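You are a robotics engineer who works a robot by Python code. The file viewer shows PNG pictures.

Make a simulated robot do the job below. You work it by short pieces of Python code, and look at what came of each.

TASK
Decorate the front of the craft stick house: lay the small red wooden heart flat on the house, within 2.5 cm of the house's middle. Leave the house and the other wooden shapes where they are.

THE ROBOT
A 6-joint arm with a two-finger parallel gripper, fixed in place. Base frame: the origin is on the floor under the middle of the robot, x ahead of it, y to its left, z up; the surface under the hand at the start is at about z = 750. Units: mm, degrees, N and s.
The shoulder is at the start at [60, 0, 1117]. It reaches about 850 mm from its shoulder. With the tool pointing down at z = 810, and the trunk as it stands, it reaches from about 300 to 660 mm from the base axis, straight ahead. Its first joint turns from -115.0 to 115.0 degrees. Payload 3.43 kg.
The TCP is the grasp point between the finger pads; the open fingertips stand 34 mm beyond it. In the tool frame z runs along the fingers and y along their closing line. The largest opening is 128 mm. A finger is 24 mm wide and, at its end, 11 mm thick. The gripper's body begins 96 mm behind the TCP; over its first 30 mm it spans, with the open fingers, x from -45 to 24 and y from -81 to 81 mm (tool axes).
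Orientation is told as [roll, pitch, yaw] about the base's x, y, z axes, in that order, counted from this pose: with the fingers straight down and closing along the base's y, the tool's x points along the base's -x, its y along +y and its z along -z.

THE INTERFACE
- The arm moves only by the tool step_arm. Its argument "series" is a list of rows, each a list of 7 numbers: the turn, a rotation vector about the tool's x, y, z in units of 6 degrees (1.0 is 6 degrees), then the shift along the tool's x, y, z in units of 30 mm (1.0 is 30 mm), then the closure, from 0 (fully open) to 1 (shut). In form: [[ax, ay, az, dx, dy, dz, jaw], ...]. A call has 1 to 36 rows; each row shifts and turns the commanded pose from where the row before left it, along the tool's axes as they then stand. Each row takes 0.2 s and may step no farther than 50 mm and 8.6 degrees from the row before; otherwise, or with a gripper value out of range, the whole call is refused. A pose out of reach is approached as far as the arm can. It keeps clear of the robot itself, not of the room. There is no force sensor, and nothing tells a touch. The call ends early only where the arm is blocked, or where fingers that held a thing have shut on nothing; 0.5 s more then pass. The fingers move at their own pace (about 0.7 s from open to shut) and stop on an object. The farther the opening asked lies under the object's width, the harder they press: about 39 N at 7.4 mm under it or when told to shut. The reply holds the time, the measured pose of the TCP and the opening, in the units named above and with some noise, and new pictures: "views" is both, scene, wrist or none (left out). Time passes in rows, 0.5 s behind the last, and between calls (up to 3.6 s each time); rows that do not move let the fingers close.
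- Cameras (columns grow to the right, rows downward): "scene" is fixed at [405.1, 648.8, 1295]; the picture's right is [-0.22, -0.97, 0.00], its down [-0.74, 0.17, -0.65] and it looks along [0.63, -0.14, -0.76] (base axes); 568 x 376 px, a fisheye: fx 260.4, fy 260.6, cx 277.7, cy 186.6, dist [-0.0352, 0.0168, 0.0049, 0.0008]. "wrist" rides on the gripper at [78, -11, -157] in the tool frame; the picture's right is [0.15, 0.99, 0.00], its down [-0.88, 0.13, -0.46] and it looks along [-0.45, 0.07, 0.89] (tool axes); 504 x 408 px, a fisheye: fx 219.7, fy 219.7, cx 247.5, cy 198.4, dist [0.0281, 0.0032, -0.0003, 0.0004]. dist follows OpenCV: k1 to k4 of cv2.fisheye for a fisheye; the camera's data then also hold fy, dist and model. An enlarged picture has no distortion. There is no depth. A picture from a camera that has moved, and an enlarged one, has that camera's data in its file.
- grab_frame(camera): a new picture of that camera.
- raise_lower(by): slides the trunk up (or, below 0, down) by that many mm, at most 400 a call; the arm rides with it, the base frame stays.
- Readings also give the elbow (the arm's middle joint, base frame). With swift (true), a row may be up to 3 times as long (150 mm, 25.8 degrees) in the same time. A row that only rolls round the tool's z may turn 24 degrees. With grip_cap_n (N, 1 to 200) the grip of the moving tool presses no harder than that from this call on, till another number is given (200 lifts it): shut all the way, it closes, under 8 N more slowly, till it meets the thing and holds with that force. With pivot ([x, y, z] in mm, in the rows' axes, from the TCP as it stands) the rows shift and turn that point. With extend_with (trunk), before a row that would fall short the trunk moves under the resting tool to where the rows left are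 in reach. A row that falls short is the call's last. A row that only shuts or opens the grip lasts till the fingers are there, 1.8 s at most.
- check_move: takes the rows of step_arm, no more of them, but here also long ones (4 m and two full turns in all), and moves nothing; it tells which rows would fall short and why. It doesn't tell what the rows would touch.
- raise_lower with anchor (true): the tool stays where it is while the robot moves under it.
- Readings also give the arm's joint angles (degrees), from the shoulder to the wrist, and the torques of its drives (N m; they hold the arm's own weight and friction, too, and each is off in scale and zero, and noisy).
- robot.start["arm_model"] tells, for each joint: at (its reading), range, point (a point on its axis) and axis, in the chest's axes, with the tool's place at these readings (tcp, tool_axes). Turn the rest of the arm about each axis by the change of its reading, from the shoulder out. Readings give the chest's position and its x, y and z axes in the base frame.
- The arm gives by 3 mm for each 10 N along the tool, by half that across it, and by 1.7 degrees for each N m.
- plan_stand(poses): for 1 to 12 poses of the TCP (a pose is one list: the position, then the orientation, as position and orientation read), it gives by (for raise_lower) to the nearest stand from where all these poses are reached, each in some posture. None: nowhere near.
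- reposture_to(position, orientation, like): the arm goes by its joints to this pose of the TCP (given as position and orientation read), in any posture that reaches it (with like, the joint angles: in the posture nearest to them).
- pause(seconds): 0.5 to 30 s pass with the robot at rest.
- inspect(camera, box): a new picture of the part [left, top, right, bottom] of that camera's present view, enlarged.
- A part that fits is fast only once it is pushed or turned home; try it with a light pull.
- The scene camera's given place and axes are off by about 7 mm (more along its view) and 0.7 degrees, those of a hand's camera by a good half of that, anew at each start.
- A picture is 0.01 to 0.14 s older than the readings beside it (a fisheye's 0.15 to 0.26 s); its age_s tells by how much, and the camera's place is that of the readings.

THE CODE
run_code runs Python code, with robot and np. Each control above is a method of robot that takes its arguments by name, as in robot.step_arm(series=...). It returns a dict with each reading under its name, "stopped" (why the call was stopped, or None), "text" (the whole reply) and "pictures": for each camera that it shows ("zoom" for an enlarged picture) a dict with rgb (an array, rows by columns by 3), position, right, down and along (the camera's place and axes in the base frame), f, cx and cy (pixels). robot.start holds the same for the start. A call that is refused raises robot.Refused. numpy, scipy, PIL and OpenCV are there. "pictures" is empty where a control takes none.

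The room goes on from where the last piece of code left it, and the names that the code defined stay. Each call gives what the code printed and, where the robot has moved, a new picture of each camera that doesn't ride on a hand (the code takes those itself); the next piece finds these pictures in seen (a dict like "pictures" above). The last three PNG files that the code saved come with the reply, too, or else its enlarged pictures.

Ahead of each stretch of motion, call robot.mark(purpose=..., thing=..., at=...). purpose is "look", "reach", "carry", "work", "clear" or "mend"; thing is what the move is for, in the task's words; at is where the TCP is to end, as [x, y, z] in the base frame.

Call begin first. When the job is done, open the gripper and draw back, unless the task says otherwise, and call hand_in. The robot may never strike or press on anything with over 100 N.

Request:
begin()

```text
The code runs in /workdir/runs/start0.
t: 0.0
position: [288.1, 354.7, 949.6]
orientation: [-0.1, 0.0, 0.1]
opening: 128.1
joint angles: [-57.4, 27.0, 0.0, 102.6, 0.0, 50.4, 57.4]
joint torques: [-0.21, -12.25, -0.47, -5.05, 0.08, -0.06, -0.07]
elbow: [151.0, 141.3, 1367.2]
trunk travel left (down, up): [-797.0, 193.0]
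chest position: [-0.0, -0.6, 1117.0]
chest axes: [[1.0, -0.0002, 0.0], [0.0002, 1.0, 0.0], [0.0, 0.0, 1.0]]
at 0 s; pictures: scene
```

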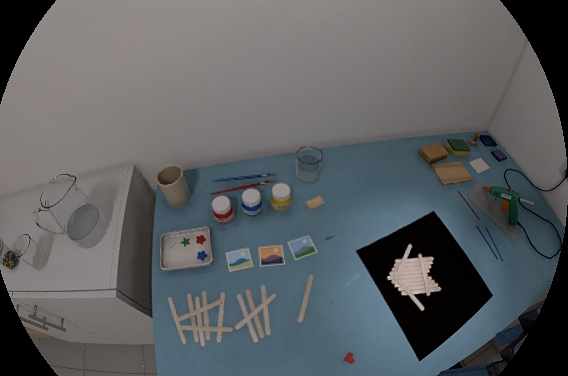

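```python
print(robot.start.keys())
print({k:v for k,v in robot.start.items() if k not in('pictures',)})
p=robot.start['pictures']['scene']
print({k:v for k,v in p.items() if k!='rgb'})
from PIL import Image
def meta(p): return {k:v for k,v in p.items() if k!='rgb'}
Z={}
for n,b in dict(heart=[320,332,380,376],house=[365,230,465,320],tray=[150,215,230,280]).items():
    r=robot.inspect(camera='scene',box=b)
    z=r['pictures']['zoom'];Z[n]=z
    print(n,meta(z),z['rgb'].shape)
    Image.fromarray(z['rgb']).save(n+'.png')
```

```text
dict_keys(['stopped', 'text', 't', 'position', 'orientation', 'opening', 'joint angles', 'joint torques', 'elbow', 'trunk travel left (down, up)', 'chest position', 'chest axes', 'pictures', 'arm_model'])
{'stopped': None, 'text': 't: 0.0\nposition: [288.1, 354.7, 949.6]\norientation: [-0.1, 0.0, 0.1]\nopening: 128.1\njoint angles: [-57.4, 27.0, 0.0, 102.6, 0.0, 50.4, 57.4]\njoint torques: [-0.21, -12.25, -0.47, -5.05, 0.08, -0.06, -0.07]\nelbow: [151.0, 141.3, 1367.2]\ntrunk travel left (down, up): [-797.0, 193.0]\nchest position: [-0.0, -0.6, 1117.0]\nchest axes: [[1.0, -0.0002, 0.0], [0.0002, 1.0, 0.0], [0.0, 0.0, 1.0]]', 't': 0.0, 'position': [288.1, 354.7, 949.6], 'orientation': [-0.1, 0.0, 0.1], 'opening': 128.1, 'joint angles': [-57.4, 27.0, 0.0, 102.6, 0.0, 50.4, 57.4], 'joint torques': [-0.21, -12.25, -0.47, -5.05, 0.08, -0.06, -0.07], 'elbow': [151.0, 141.3, 1367.2], 'trunk travel left (down, up)': [-797.0, 193.0], 'chest position': [-0.0, -0.6, 1117.0], 'chest axes': [[1.0, -0.0002, 0.0], [0.0002, 1.0, 0.0], [0.0, 0.0, 1.0]], 'arm_model': {'at': [-57.37, 26.96, 0.0, 102.59, 0.0, 50.44, 57.38], 'range': [[-112.0, 112.0], [-18.0, 155.0], [0.0, 0.0], [2.0, 147.0], [-164.0, 164.0], [-115.0, 115.0], [-172.0, 172.0]], 'point': [[60.0, 0.0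, -100.0], [60.0, 0.0, 0.0], [81.8, 34.0, 79.4], [149.4, 139.7, 248.8], [201.8, 221.4, 214.1], [287.4, 355.2, 82.9], [287.4, 355.2, 12.9]], 'axis': [[0.0, 0.0, -1.0], [-0.8421, 0.5393, 0.0], [0.0, 0.0, 0.0], [-0.8421, 0.5393, 0.0], [0.4158, 0.6493, -0.6368], [-0.8422, 0.5392, 0.0], [0.0, 0.0, -1.0]], 'slides': [False, False, False, False, False, False, False], 'tcp': [287.4, 355.2, -168.1], 'tool_axes': [[-1.0, 0.0002, 0.0], [0.0002, 1.0, 0.0], [0.0, 0.0, -1.0]]}}
{'position': array([ 405.1,  648.8, 1295. ]), 'right': array([-0.2221, -0.975 ,  0.    ]), 'down': array([-0.7416,  0.1689, -0.6492]), 'along': array([ 0.633 , -0.1442, -0.7606]), 'f': 260.4, 'cx': 277.7, 'cy': 186.6, 'fy': 260.6, 'dist': array([-0.0352,  0.0168,  0.0049,  0.0008]), 'model': 'fisheye', 'age_s': 0.219}
heart {'position': array([ 405.1,  648.8, 1295. ]), 'right': array([-0.2221, -0.975 ,  0.    ]), 'down': array([-0.7416,  0.1689, -0.6492]), 'along': array([ 0.633 , -0.1442, -0.7606]), 'f': 1657.4, 'cx': -308.3, 'cy': -1056.0, 'age_s': 0.219} (568, 568, 3)
house {'position': array([ 405.1,  648.8, 1295. ]), 'right': array([-0.2221, -0.975 ,  0.    ]), 'down': array([-0.7416,  0.1689, -0.6492]), 'along': array([ 0.633 , -0.1442, -0.7606]), 'f': 854.9, 'cx': -302.6, 'cy': -101.0, 'age_s': 0.219} (568, 568, 3)
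tray {'position': array([ 405.1,  648.8, 1295. ]), 'right': array([-0.2221, -0.975 ,  0.    ]), 'down': array([-0.7416,  0.1689, -0.6492]), 'along': array([ 0.633 , -0.1442, -0.7606]), 'f': 1483.8, 'cx': 844.4, 'cy': -106.9, 'age_s': 0.219} (568, 568, 3)
at 0 s; pictures: heart.png, house.png, tray.png
```

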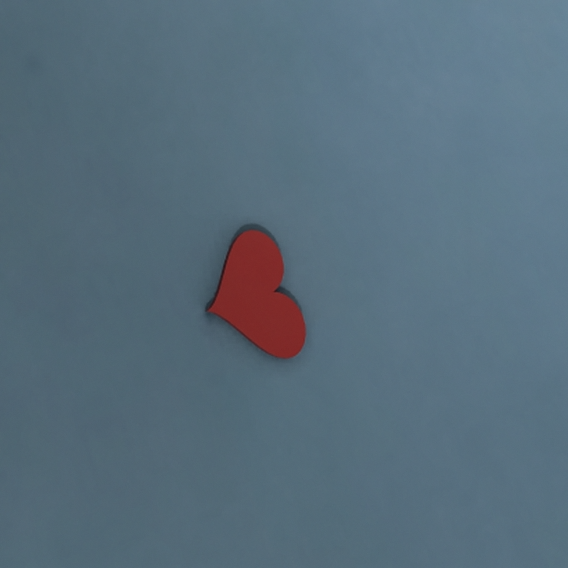

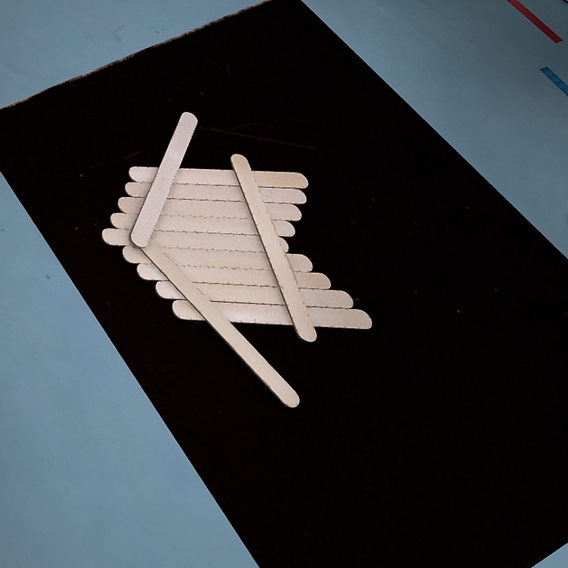

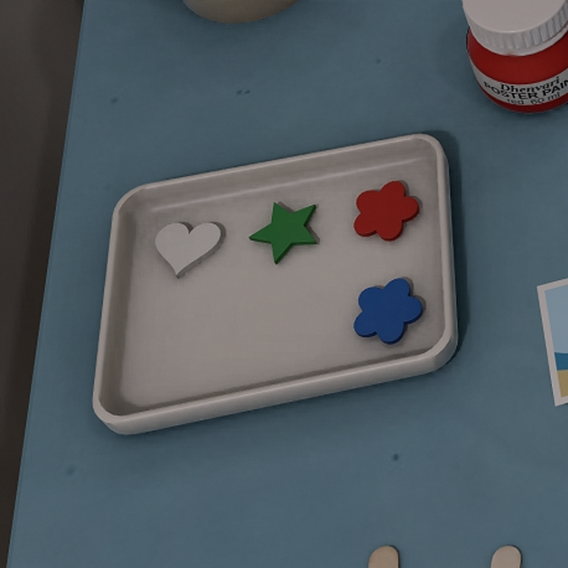

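```python
import cv2
def ray(p,u,v):
    if p.get('model')=='fisheye':
        K=np.array([[p['f'],0,p['cx']],[0,p['fy'],p['cy']],[0,0,1]])
        x,y=cv2.fisheye.undistortPoints(np.array([[[u,v]]],float),K,np.array(p['dist'],float))[0,0]
    else:
        x=(u-p['cx'])/p['f'];y=(v-p['cy'])/p['f']
    d=x*np.array(p['right'])+y*np.array(p['down'])+np.array(p['along'])
    return d/np.linalg.norm(d)
def hit(p,u,v,z):
    d=ray(p,u,v);o=np.array(p['position'])
    return o+d*(z-o[2])/d[2]
np.set_printoptions(precision=1,suppress=True)
for n,uv in dict(tip=(209,311),notch=(275,291),l1=(252,230),l2=(287,358),c=(258,297)).items(): print(n,hit(Z['heart'],*uv,753))
for uv in [(102,236),(130,173),(308,181),(372,321),(172,309),(289,245),(190,113),(295,406),(140,245),(238,155),(311,341),(220,245)]: print(uv,hit(Z['house'],*uv,755))
r=robot.grab_frame(camera='wrist');w=r['pictures']['wrist'];print(meta(w))
Image.fromarray(w['rgb']).resize((1008,816),Image.LANCZOS).save('w.png')
```

```text
tip [385.  519.5 753. ]
notch [385.  501.5 753. ]
l1 [397.6 501.9 753. ]
l2 [372.3 504.4 753. ]
c [384.8 506.2 753. ]
(102, 236) [530.2 362.4 755. ]
(130, 173) [562.8 323.6 755. ]
(308, 181) [532.4 214.  755. ]
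(372, 321) [450.9 234.1 755. ]
(172, 309) [482.7 344.3 755. ]
(289, 245) [499.6 252.7 755. ]
(190, 113) [591.9 260.5 755. ]
(295, 406) [423.  306.8 755. ]
(140, 245) [520.1 342.4 755. ]
(238, 155) [558.  247.2 755. ]
(311, 341) [449.5 276.1 755. ]
(220, 245) [509.1 294.3 755. ]
{'position': array([ 211.4,  344. , 1105.3]), 'right': array([-0.1,  1. ,  0. ]), 'down': array([0.9, 0.1, 0.5]), 'along': array([ 0.4,  0.1, -0.9]), 'f': 219.7, 'cx': 247.5, 'cy': 198.4, 'fy': 219.7, 'dist': array([ 0.,  0., -0.,  0.]), 'model': 'fisheye', 'age_s': 0.168}
at 0 s; pictures: w.png
```

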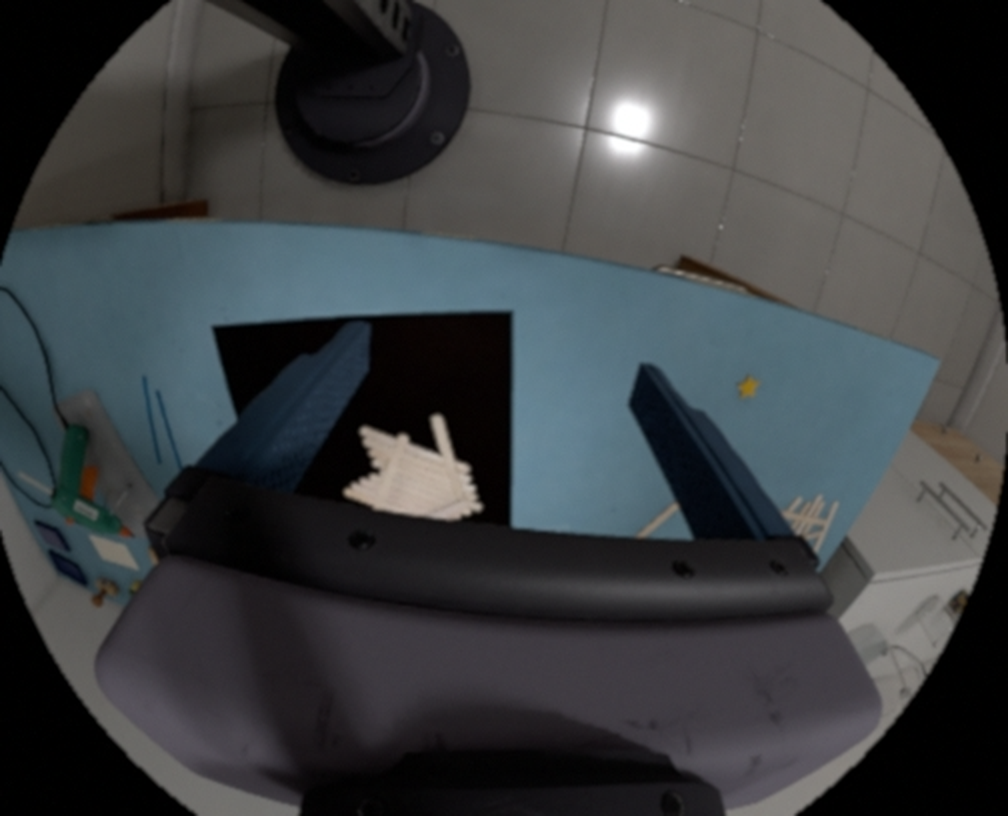

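```python
np.set_printoptions(precision=3,suppress=True)
def proj(p,P):
    P=np.asarray(P,float);d=P-np.array(p['position'])
    M=np.array([p['right'],p['down'],p['along']]).T
    c=d@np.linalg.inv(M).T
    x=c[...,0]/c[...,2];y=c[...,1]/c[...,2]
    if p.get('model')=='fisheye':
        r=np.hypot(x,y);th=np.arctan(r);k=p['dist']
        td=th*(1+k[0]*th**2+k[1]*th**4+k[2]*th**6+k[3]*th**8)
        s=td/np.maximum(r,1e-9)
        return np.stack([p['f']*x*s+p['cx'],p['fy']*y*s+p['cy']],-1)
    return np.stack([p['f']*x+p['cx'],p['f']*y+p['cy']],-1)
def top(p,c,half,z,n=800,grid=10):
    # up = +x, left = +y
    s=2*half/n
    j,i=np.meshgrid(np.arange(n),np.arange(n))
    P=np.stack([c[0]+half-i*s,c[1]+half-j*s,np.full(i.shape,z)],-1)
    uv=proj(p,P).astype(np.float32)
    im=cv2.remap(p['rgb'],uv[...,0],uv[...,1],cv2.INTER_CUBIC)
    if grid:
        ov=im.copy()
        for x in range(int(np.ceil((c[0]-half)/grid))*grid,int(c[0]+half)+1,grid):
            ii=int(round((c[0]+half-x)/s));cv2.line(ov,(0,ii),(n,ii),(255,255,0),1);cv2.putText(im,str(x),(2,ii-2),0,0.4,(255,255,0),1);cv2.putText(ov,str(x),(2,ii-2),0,0.4,(255,255,0),1)
        for y in range(int(np.ceil((c[1]-half)/grid))*grid,int(c[1]+half)+1,grid):
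            jj=int(round((c[1]+half-y)/s));cv2.line(ov,(jj,0),(jj,n),(255,255,0),1);cv2.putText(im,str(y),(jj+2,12),0,0.4,(255,255,0),1);cv2.putText(ov,str(y),(jj+2,12),0,0.4,(255,255,0),1)
        im=cv2.addWeighted(im,0.75,ov,0.25,0)
    return im
Image.fromarray(top(Z['heart'],(385,506),30,753)).save('a.png')
Image.fromarray(top(Z['house'],(505,290),100,755,grid=20)).save('b.png')
r=robot.inspect(camera='wrist',box=[160,190,260,275]);zw=r['pictures']['zoom'];print(meta(zw))
Image.fromarray(top(zw,(505,290),100,755,grid=20)).save('c.png')
```

```text
{'position': array([ 211.4,  344. , 1105.3]), 'right': array([-0.147,  0.989,  0.001]), 'down': array([0.881, 0.13 , 0.454]), 'along': array([ 0.449,  0.067, -0.891]), 'f': 1018.1, 'cx': 443.4, 'cy': 77.9, 'age_s': 0.168}
at 0 s; pictures: a.png, b.png, c.png
```

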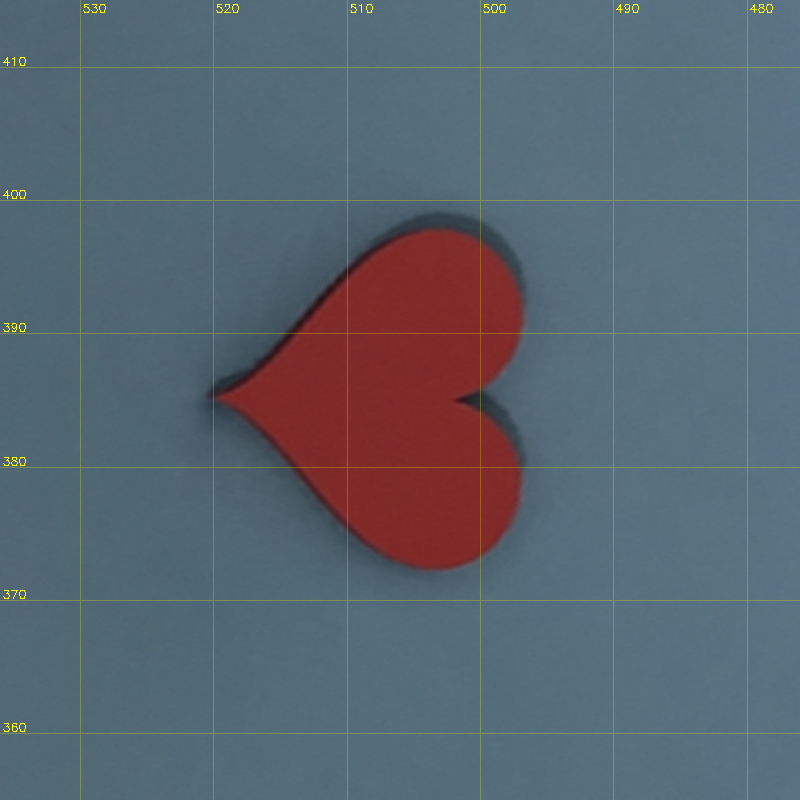

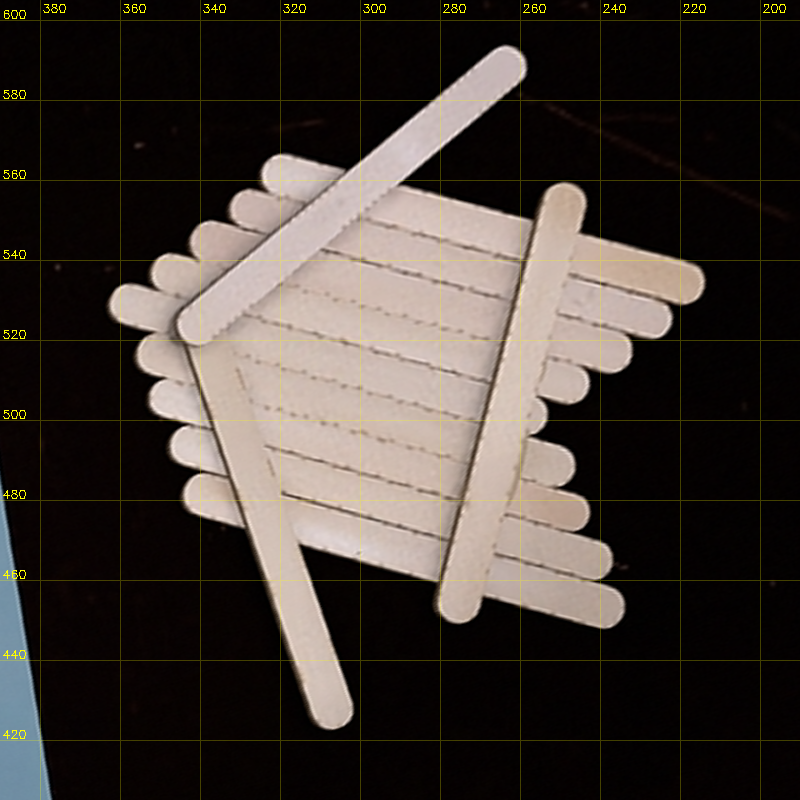

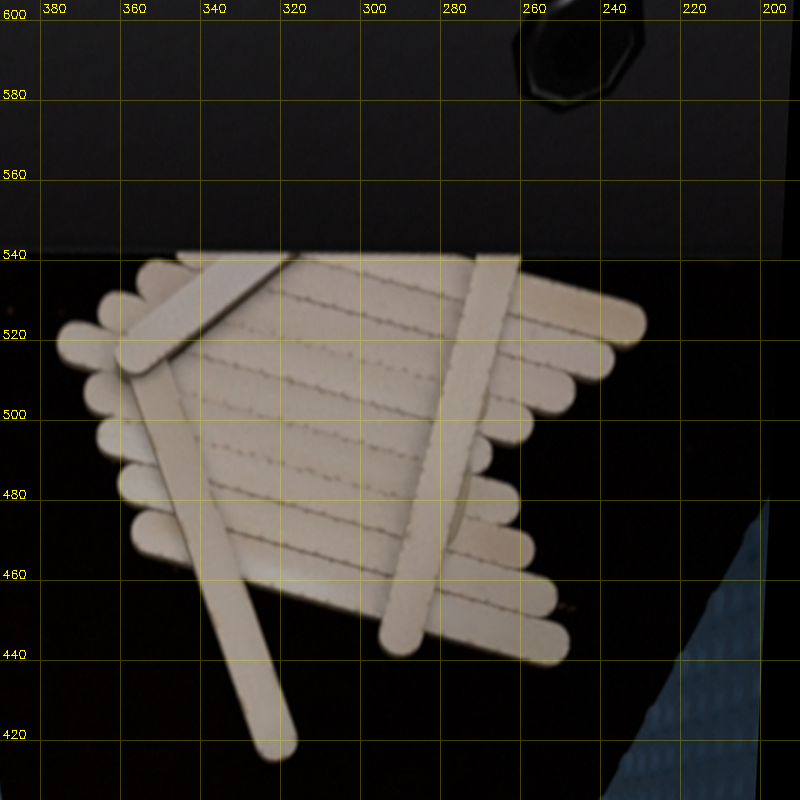

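```python
from scipy.spatial.transform import Rotation as Rot
R0=np.diag([-1.,1,-1])
def Rof(o): return Rot.from_euler('xyz',o,degrees=True).as_matrix()@R0
F={}
for n,b in dict(fl=[140,145,210,215],fr=[300,165,370,235]).items():
    r=robot.inspect(camera='wrist',box=b);z=r['pictures']['zoom'];F[n]=(z,r)
    print(r['text'])
    st=robot.start
    R=Rof(st['orientation']);P=np.array(st['position'])
    im=np.clip(z['rgb'].astype(float)*1.8,0,255).astype(np.uint8)
    for sy in(-1,1):
        for x in(-12,0,12):
            for y,zz in((64,34),(75,34),(64,0)):
                uv=proj(z,P+R@np.array([x,sy*y,zz]))
                cv2.circle(im,tuple(int(a) for a in uv),3,(255,0,0) if y==64 else (0,255,0),-1)
    Image.fromarray(im).save(n+'.png')
print(R.T@(z['position']-P),R.T@z['right'],R.T@z['down'],R.T@z['along'])
```

```text
6.26 times; it has an f, cx and cy of its own
6.04 times; it has an f, cx and cy of its own
[  76.719  -10.838 -155.681] [ 0.145  0.989 -0.002] [-0.882  0.128 -0.455] [-0.45   0.068  0.891]
at 0 s; pictures: fl.png, fr.png
```

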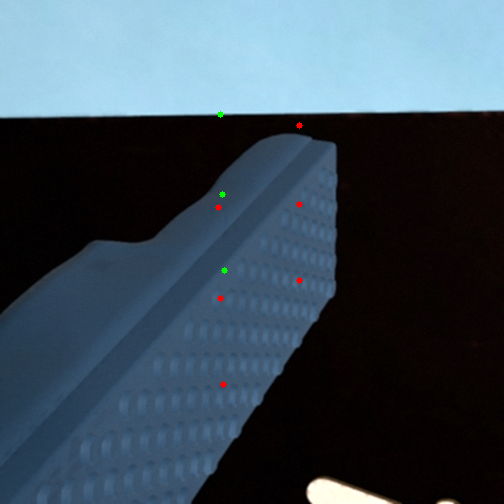

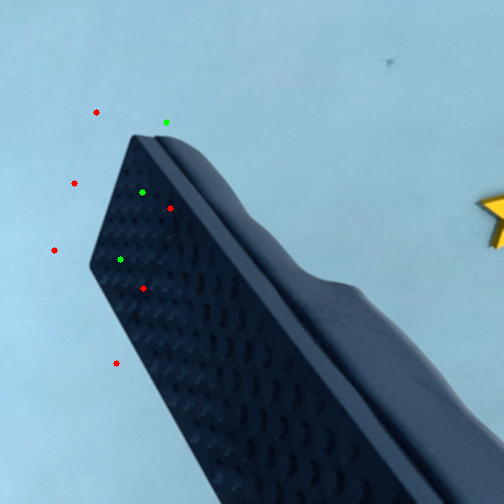

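```python
def tiles(cam,us,vs,s=84):
    T=[]
    for v in vs:
        for u in us:
            T.append(robot.inspect(camera=cam,box=[int(u),int(v),int(u+s),int(v+s)])['pictures']['zoom'])
    return T
def mosaic(T,c,half,z,n=1000):
    s=2*half/n
    j,i=np.meshgrid(np.arange(n),np.arange(n))
    P=np.stack([c[0]+half-i*s,c[1]+half-j*s,np.full(i.shape,z)],-1)
    best=np.full((n,n),1e9);out=np.zeros((n,n,3),np.uint8)
    for p in T:
        uv=proj(p,P).astype(np.float32);h,w_=p['rgb'].shape[:2]
        d=np.maximum(abs(uv[...,0]-w_/2)/(w_/2),abs(uv[...,1]-h/2)/(h/2))
        m=(d<0.99)&(d<best)&((P-p['position'])@p['along']>0)
        im=cv2.remap(p['rgb'],uv[...,0],uv[...,1],cv2.INTER_LINEAR)
        out[m]=im[m];best[m]=d[m]
    return out
T0=tiles('wrist',range(70,400,64),[105,165,215])
Image.fromarray(mosaic(T0,(450,480),330,751)).save('a.png')
TS=tiles('scene',range(150,440,64),[170,230,291])
Image.fromarray(mosaic(TS,(450,480),330,751)).save('b.png')
print(np.array([t['position'] for t in T0]).std(0))

def rows_for(P0,Rs,path):
    # path: list of (pos,R,jaw) -> rows
    rows=[];P=np.array(P0,float);R=Rs
    for p,Rn,j in path:
        rv=Rot.from_matrix(R.T@Rn).as_rotvec(degrees=True)/6
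        d=R.T@(np.array(p)-P)/30
        rows.append([*map(float,rv),*map(float,d),float(j)]);P=np.array(p,float);R=Rn
    return rows
def ease(t): return 0.5*(3*t*t-2*t**3)+0.5*t
def bez(pts,t):
    pts=[np.array(p,float) for p in pts]
    while len(pts)>1: pts=[a*(1-t)+b*t for a,b in zip(pts,pts[1:])]
    return pts[0]
P0=np.array(st['position']);Rs=Rof([0,0,0])
N=14;goal=[384,505,840]
path=[(bez([P0,[370,480,920],goal],ease(k/N)),Rof([0,0,90*ease(k/N)]),(1-44/128)*min(1,k/10)) for k in range(1,N+1)]
rows=rows_for(P0,Rs,path)
print(np.array(rows))
print(robot.check_move(series=rows)['text'])
print(robot.plan_stand(poses=[[385,504,784,0,0,90],[508,298,788,0,0,76]])['text'])
```

```text
[0. 0. 0.]
[[ 0.     0.    -0.645 -0.231  0.353  0.088  0.066]
 [ 0.     0.    -0.842 -0.318  0.422  0.124  0.131]
 [ 0.     0.    -1.006 -0.4    0.444  0.162  0.197]
 [ 0.     0.    -1.137 -0.469  0.423  0.202  0.263]
 [ 0.     0.    -1.235 -0.517  0.366  0.241  0.328]
 [ 0.     0.    -1.301 -0.537  0.286  0.278  0.394]
 [ 0.     0.    -1.334 -0.525  0.195  0.312  0.459]
 [ 0.     0.    -1.334 -0.485  0.108  0.338  0.525]
 [ 0.     0.    -1.301 -0.421  0.035  0.355  0.591]
 [ 0.     0.    -1.235 -0.345 -0.016  0.361  0.656]
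 [ 0.     0.    -1.137 -0.266 -0.045  0.352  0.656]
 [ 0.     0.    -1.006 -0.192 -0.055  0.328  0.656]
 [ 0.     0.    -0.842 -0.13  -0.051  0.286  0.656]
 [ 0.     0.    -0.645 -0.081 -0.039  0.226  0.656]]
every row is in reach
by: None
at 0 s; pictures: scene, a.png, b.png
```

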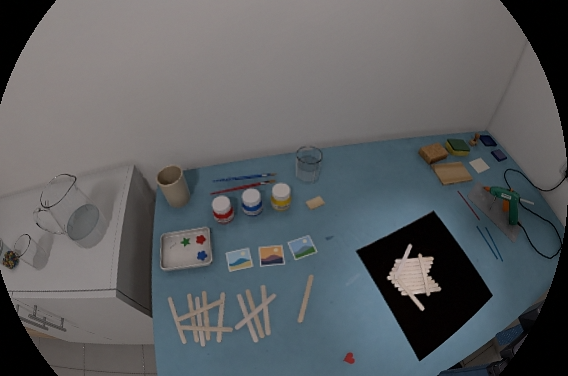

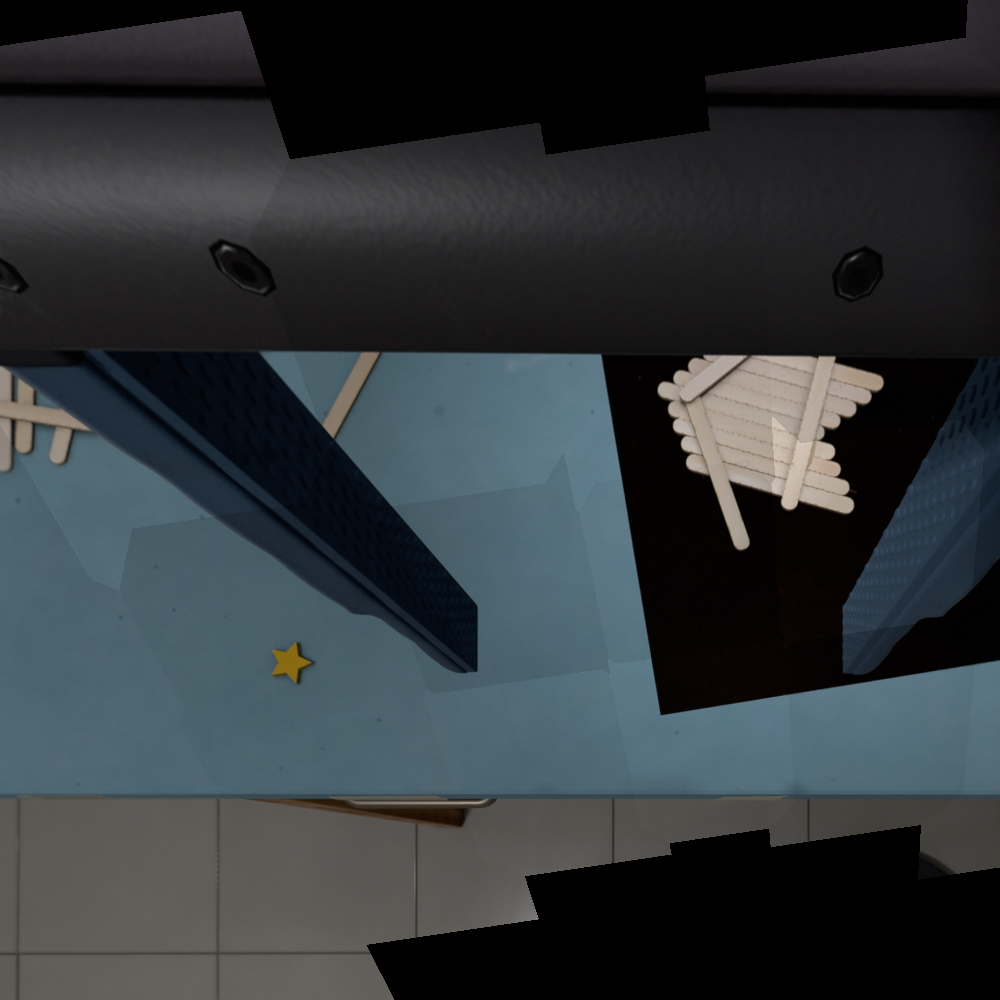

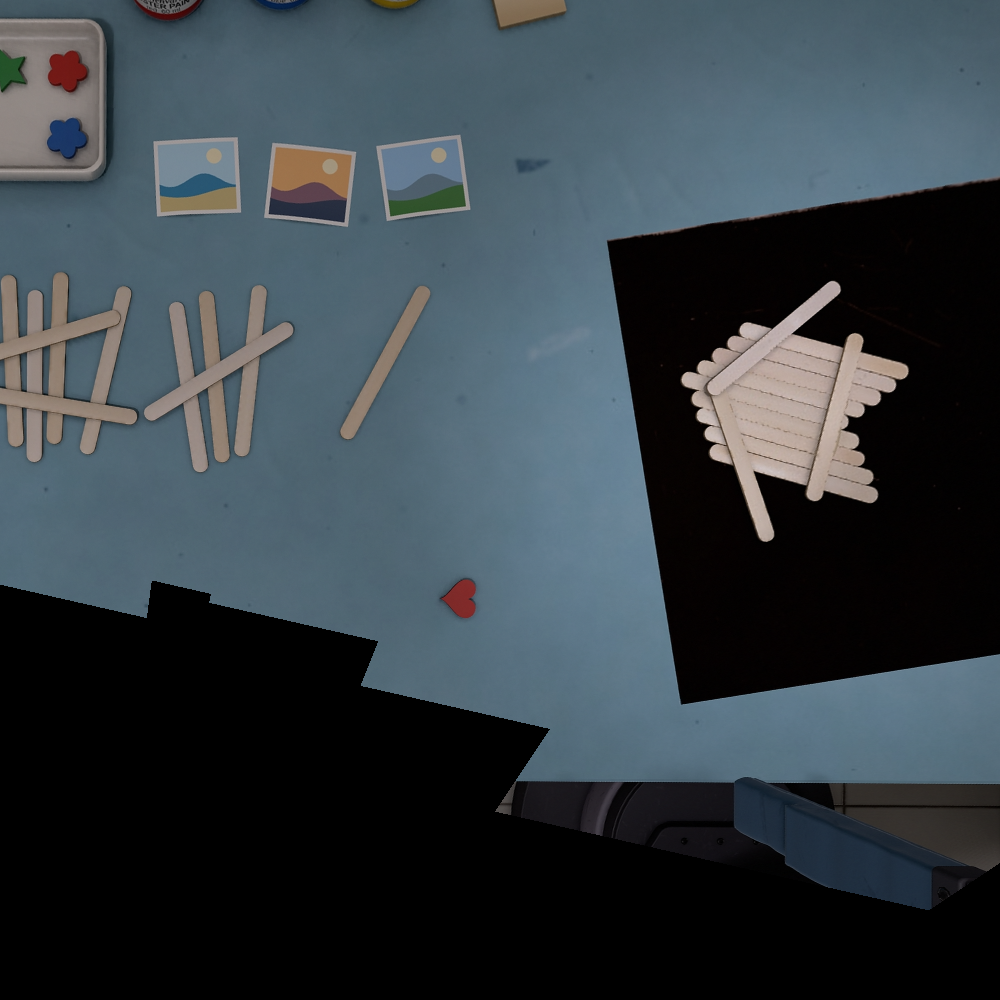

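```python
for p in [[385,504,784,0,0,90],[508,298,788,0,0,76],[385,504,784,0,0,0],[508,298,788,0,0,0],[385,504,800,0,0,90],[385,504,840,0,0,90]]:
    print(p,robot.plan_stand(poses=[p])['text'])
    print('   ',robot.check_move(series=rows_for(P0,Rs,[(p[:3],Rof(p[3:]),0.6)]))['text'])
pp=path+[([384,505,810],Rof([0,0,90]),.65),([384,505,780],Rof([0,0,90]),.65),([384,505,820],Rof([0,0,90]),.65),([508,298,820],Rof([0,0,76]),.65),([508,298,784],Rof([0,0,76]),.65)]
print(robot.check_move(series=rows_for(P0,Rs,pp)))
```

```text
[385, 504, 784, 0, 0, 90] by: None
    every row is in reach
[508, 298, 788, 0, 0, 76] by: -100.0
    every row is in reach
[385, 504, 784, 0, 0, 0] by: None
    would fall short: row 1 (row 1: the arm is stretched; short by 5.0 mm and 0.0 degrees; another posture of the arm reaches the last pose; with extend_with the robot looks for a place from which the rows are in reach)
[508, 298, 788, 0, 0, 0] by: -100.0
    every row is in reach
[385, 504, 800, 0, 0, 90] by: None
    every row is in reach
[385, 504, 840, 0, 0, 90] by: None
    every row is in reach
{'stopped': None, 'text': 'every row is in reach', 'every row is in reach': '', 'pictures': {}}
at 0 s; pictures: scene
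```

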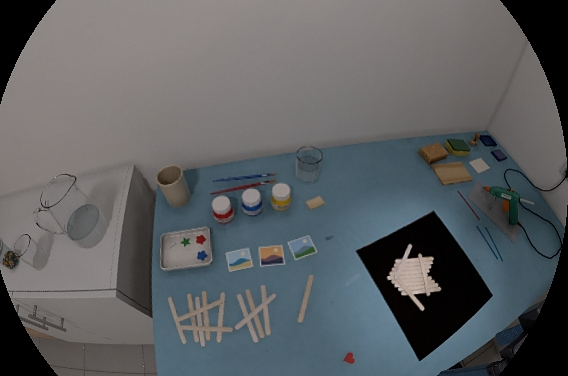

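```python
N=10;goal=np.array([376,510,832.]);OG=np.array([0,-3,47.])
J0=1-42/128
path=[(bez([P0,[365,490,915],goal],ease(k/N)),Rof(OG*ease(k/N)),J0*min(1,k/8)) for k in range(1,N+1)]
P0=np.array(st['position']);Rs=Rof([0,0,0])
rows=rows_for(P0,Rs,path)
c=robot.check_move(series=rows_for(P0,Rs,path+[([379,513,782],Rof(OG),J0)]))['text'];print(c)
if c.startswith('every'):
    robot.mark(purpose='reach',thing='small red wooden heart',at=[377,511,785])
    r1=robot.step_arm(series=rows,views='wrist');print(r1['text'])
    CP,CR=path[-1][0],path[-1][1]
    Image.fromarray(r1['pictures']['wrist']['rgb']).resize((1008,816),Image.LANCZOS).save('w.png')
```

```text
every row is in reach
t: 2.5
position: [373.8, 509.9, 832.2]
orientation: [0.1, -3.1, 47.0]
opening: 42.3
joint angles: [-58.6, 72.7, 0.0, 40.8, -0.6, 63.5, 11.7]
joint torques: [-0.43, -19.03, -0.48, -5.59, 0.0, -0.21, -0.03]
elbow: [214.6, 249.5, 1173.2]
joints allow a turn about the tool's z of: [160.0, -180.0]
trunk travel left (down, up): [-797.0, 193.0]
chest position: [-0.1, -0.7, 1117.0]
chest axes: [[1.0, 0.0, 0.0001], [0.0, 1.0, 0.0001], [-0.0001, -0.0001, 1.0]]
at 2 s; pictures: scene, w.png
```

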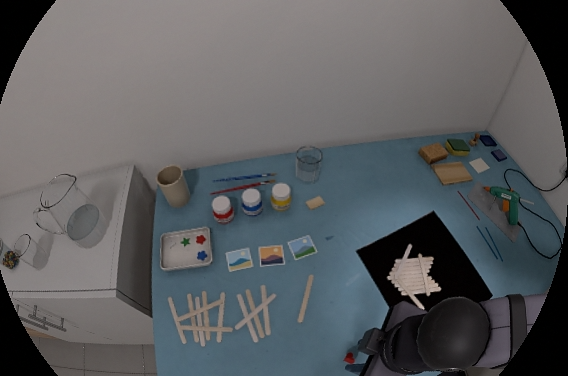

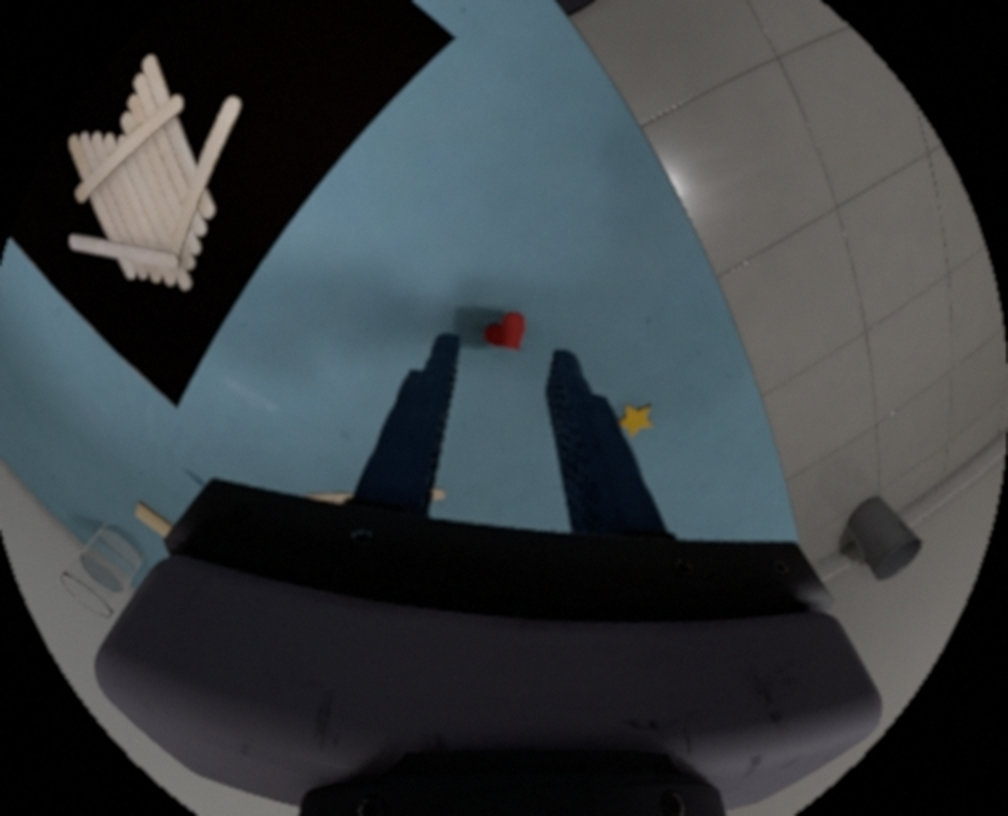

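```python
T1=tiles('wrist',range(20,360,64),[0,60,120,180])
print(np.array([t['position'] for t in T1]).std(0),T1[0]['position'],r1['pictures']['wrist']['position'])
Image.fromarray(mosaic(T1,(450,480),330,751)).save('a.png')
H1=robot.inspect(camera='wrist',box=[212,135,296,219])['pictures']['zoom']
Image.fromarray(H1['rgb']).resize((1008,1008),Image.BICUBIC).save('b.png')
S1=robot.inspect(camera='scene',box=[330,316,390,376])['pictures']['zoom']
Image.fromarray(S1['rgb']).resize((1136,1136),Image.BICUBIC).save('c.png')
print(robot.grab_frame(camera='wrist').keys())
```

```text
[0. 0. 0.] [326.1 438.6 985. ] [326.1 438.6 985. ]
dict_keys(['stopped', 'text', 'taken', 'pictures'])
at 2 s; pictures: a.png, b.png, c.png
```

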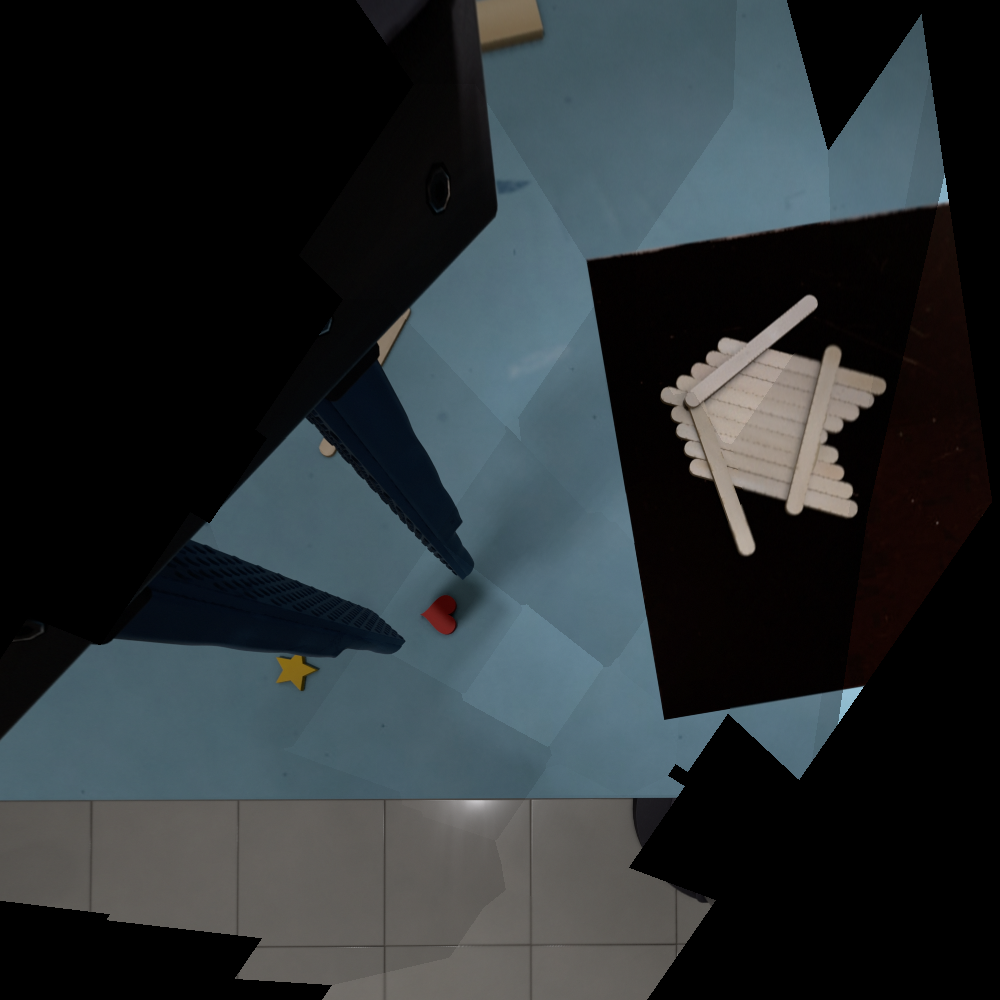

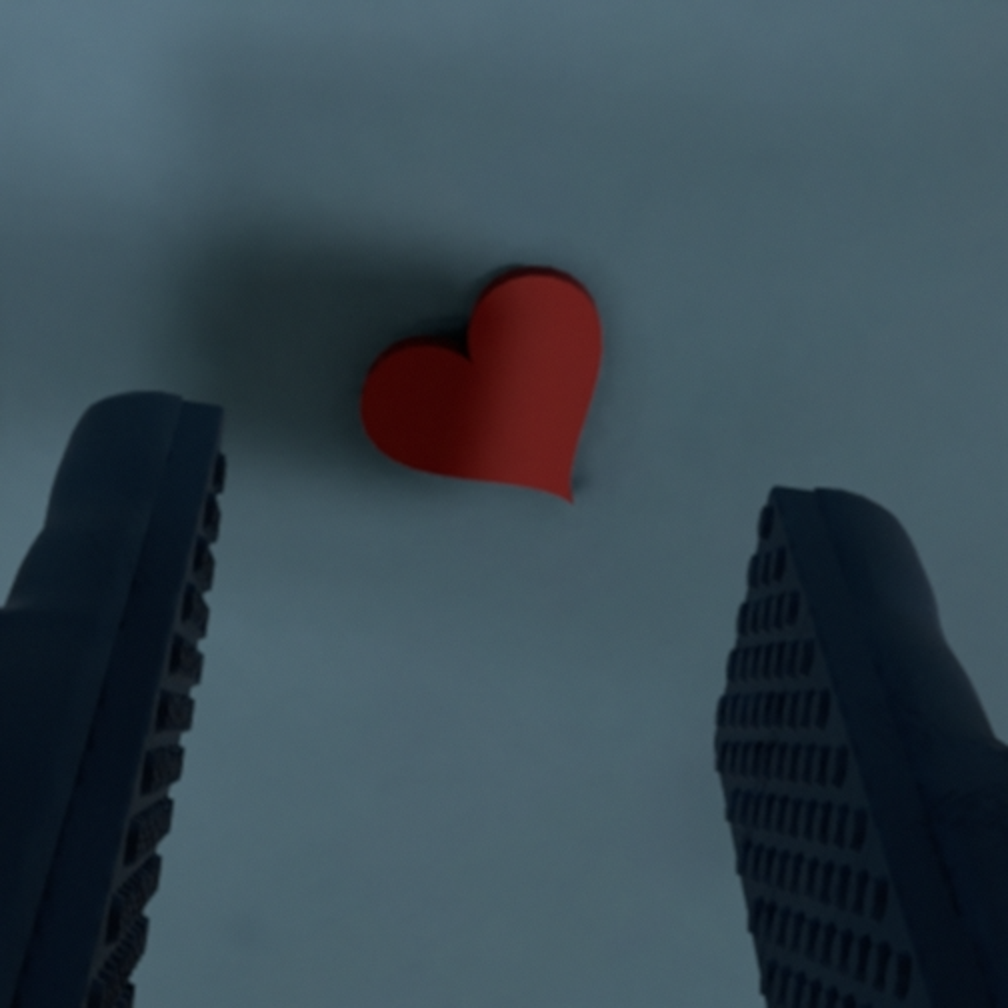

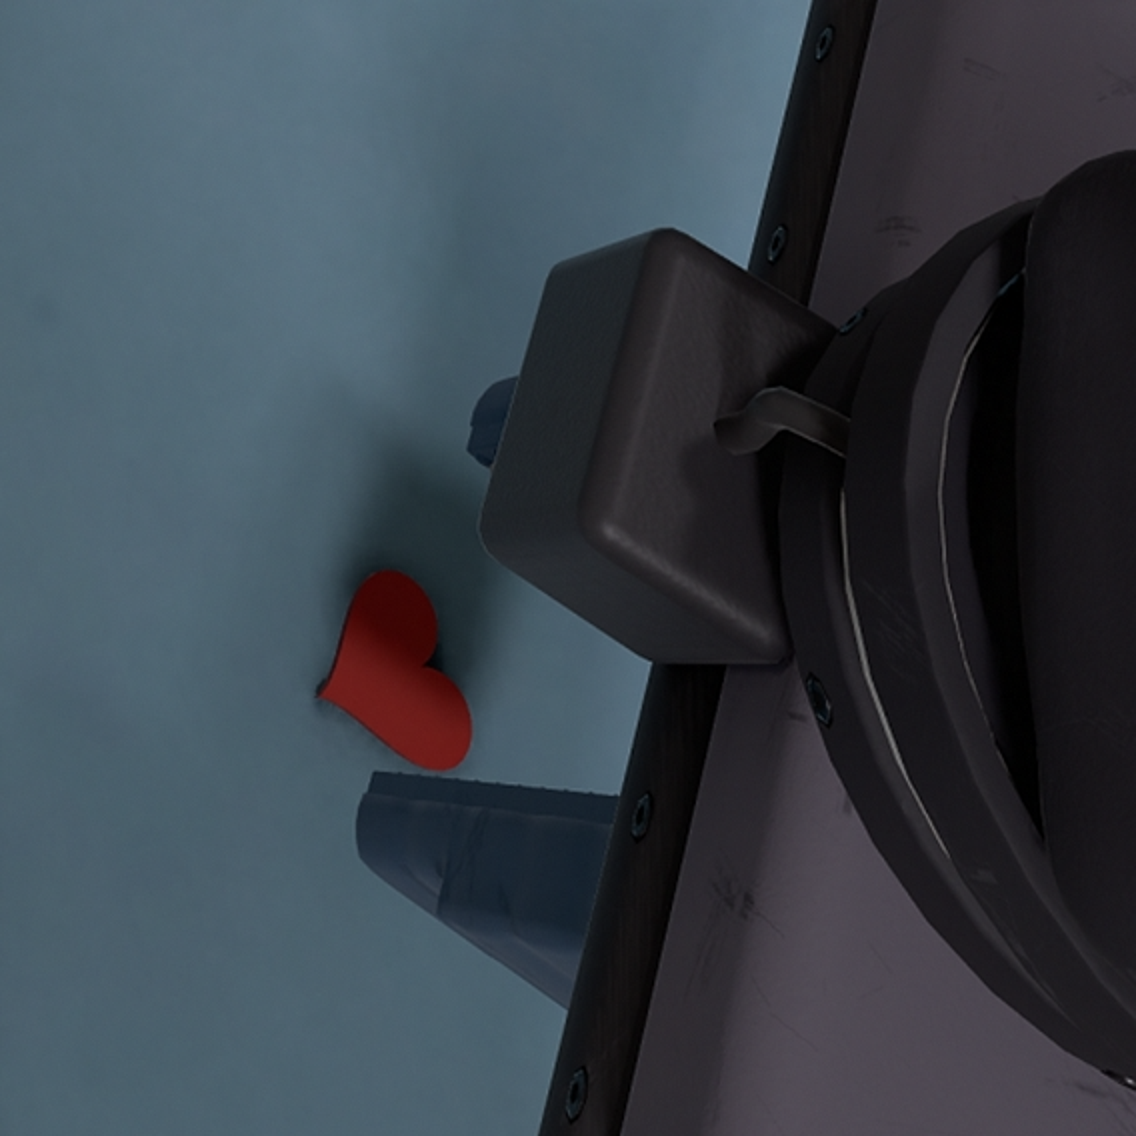

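```python
from scipy.optimize import least_squares
def m2w(px): return np.array([450+330-px[1]*.66,480+330-px[0]*.66])
views={'s':TS,'0':T0,'1':T1}
feat={'fA':[(681,704),(661,714),(664,719)],'fB':[(607,241),None,(587,261)],
'sa':[(614,398),(592,411),(596,416)],'sb':[None,(379,719),(383,725)],'sc':[(435,430),(413,443),(417,447)],'sd':[(590,76),None,(569,100)],
'se':[(224,505),(203,517),None],'sf':[(140,606),(120,617),None],'sg':[None,(281,768),(285,774)],
'star':[None,(291,662),(295,671)],'stick':[(348,432),None,(327,450)],
'h1':[(766,535),(741,543),(747,549)],'h2':[(871,495),(847,506),(851,509)],'h3':[(901,371),(877,382),(879,385)],'h4':[(688,380),(664,390),(668,395)],
'h5':[(814,494),(790,503),(794,508)],'h6':[(833,288),None,(810,302)],'h7':[(716,453),(693,464),(697,467)]}
def best_tile(T,xy,z=751):
    ds=[]
    for p in T:
        uv=proj(p,[*xy,z]);h,w_=p['rgb'].shape[:2];ds.append(max(abs(uv[0]-w_/2)/(w_/2),abs(uv[1]-h/2)/(h/2)))
    return T[int(np.argmin(ds))]
def patch(T,xy,half,res=0.1): return mosaic([best_tile(T,xy)],xy,half,751,n=int(round(2*half/res)))
def gray(im,speck):
    g=im.astype(np.float32)
    if speck:
        g=g.mean(2);return cv2.GaussianBlur(g,(0,0),7)-cv2.GaussianBlur(g,(0,0),25)
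    return cv2.GaussianBlur(g[...,0]-0.5*g[...,2],(0,0),3)
def refine(name,Tr,xr,T,x,srch=3):
    if name[0]=='s' and len(name)==2:
        g=gray(patch(T,x,6),True)[30:90,30:90];i,j=np.unravel_index(g.argmin(),g.shape)
        return x-np.array([i-30,j-30])*.1
    hs=8
    a=gray(patch(Tr,xr,hs),False);b=gray(patch(T,x,hs+srch),False)
    m=cv2.matchTemplate(b,a,cv2.TM_CCOEFF_NORMED);i,j=np.unravel_index(m.argmax(),m.shape)
    return x-np.array([i-srch*10,j-srch*10])*.1
obs={};sheet=[]
for n,l in feat.items():
    ref=None;col=[]
    for v,px in zip('s01',l):
        if px is None: col.append(np.zeros((100,100,3),np.uint8));continue
        x=m2w(px)
        if ref is None: ref=(views[v],x)
        x=refine(n,*ref,views[v],x);obs[n,v]=np.array([*x,751.])
        im=patch(views[v],x,10,0.2).copy()
        if len(n)==2 and n[0]=='s': im=np.clip((im.astype(float)-np.median(im,(0,1)))*6+128,0,255).astype(np.uint8)
        cv2.circle(im,(50,50),1,(255,0,0),-1);col.append(im)
    sheet.append(np.vstack(col))
Image.fromarray(np.vstack([np.hstack(sheet[:9]),np.hstack(sheet[9:])])).save('a.png')
# heart top face
def heartmask(p,c,z=751):
    im=top(p,c,22,z,n=880,grid=0).astype(float);return im
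Image.fromarray(np.hstack([top(Z['heart'],(385,506),20,751,n=600,grid=5),np.clip(top(H1,(374,518),20,751,n=600,grid=5)*1.5,0,255).astype(np.uint8)])).save('b.png')
```

```text
at 2 s; pictures: a.png, b.png
```

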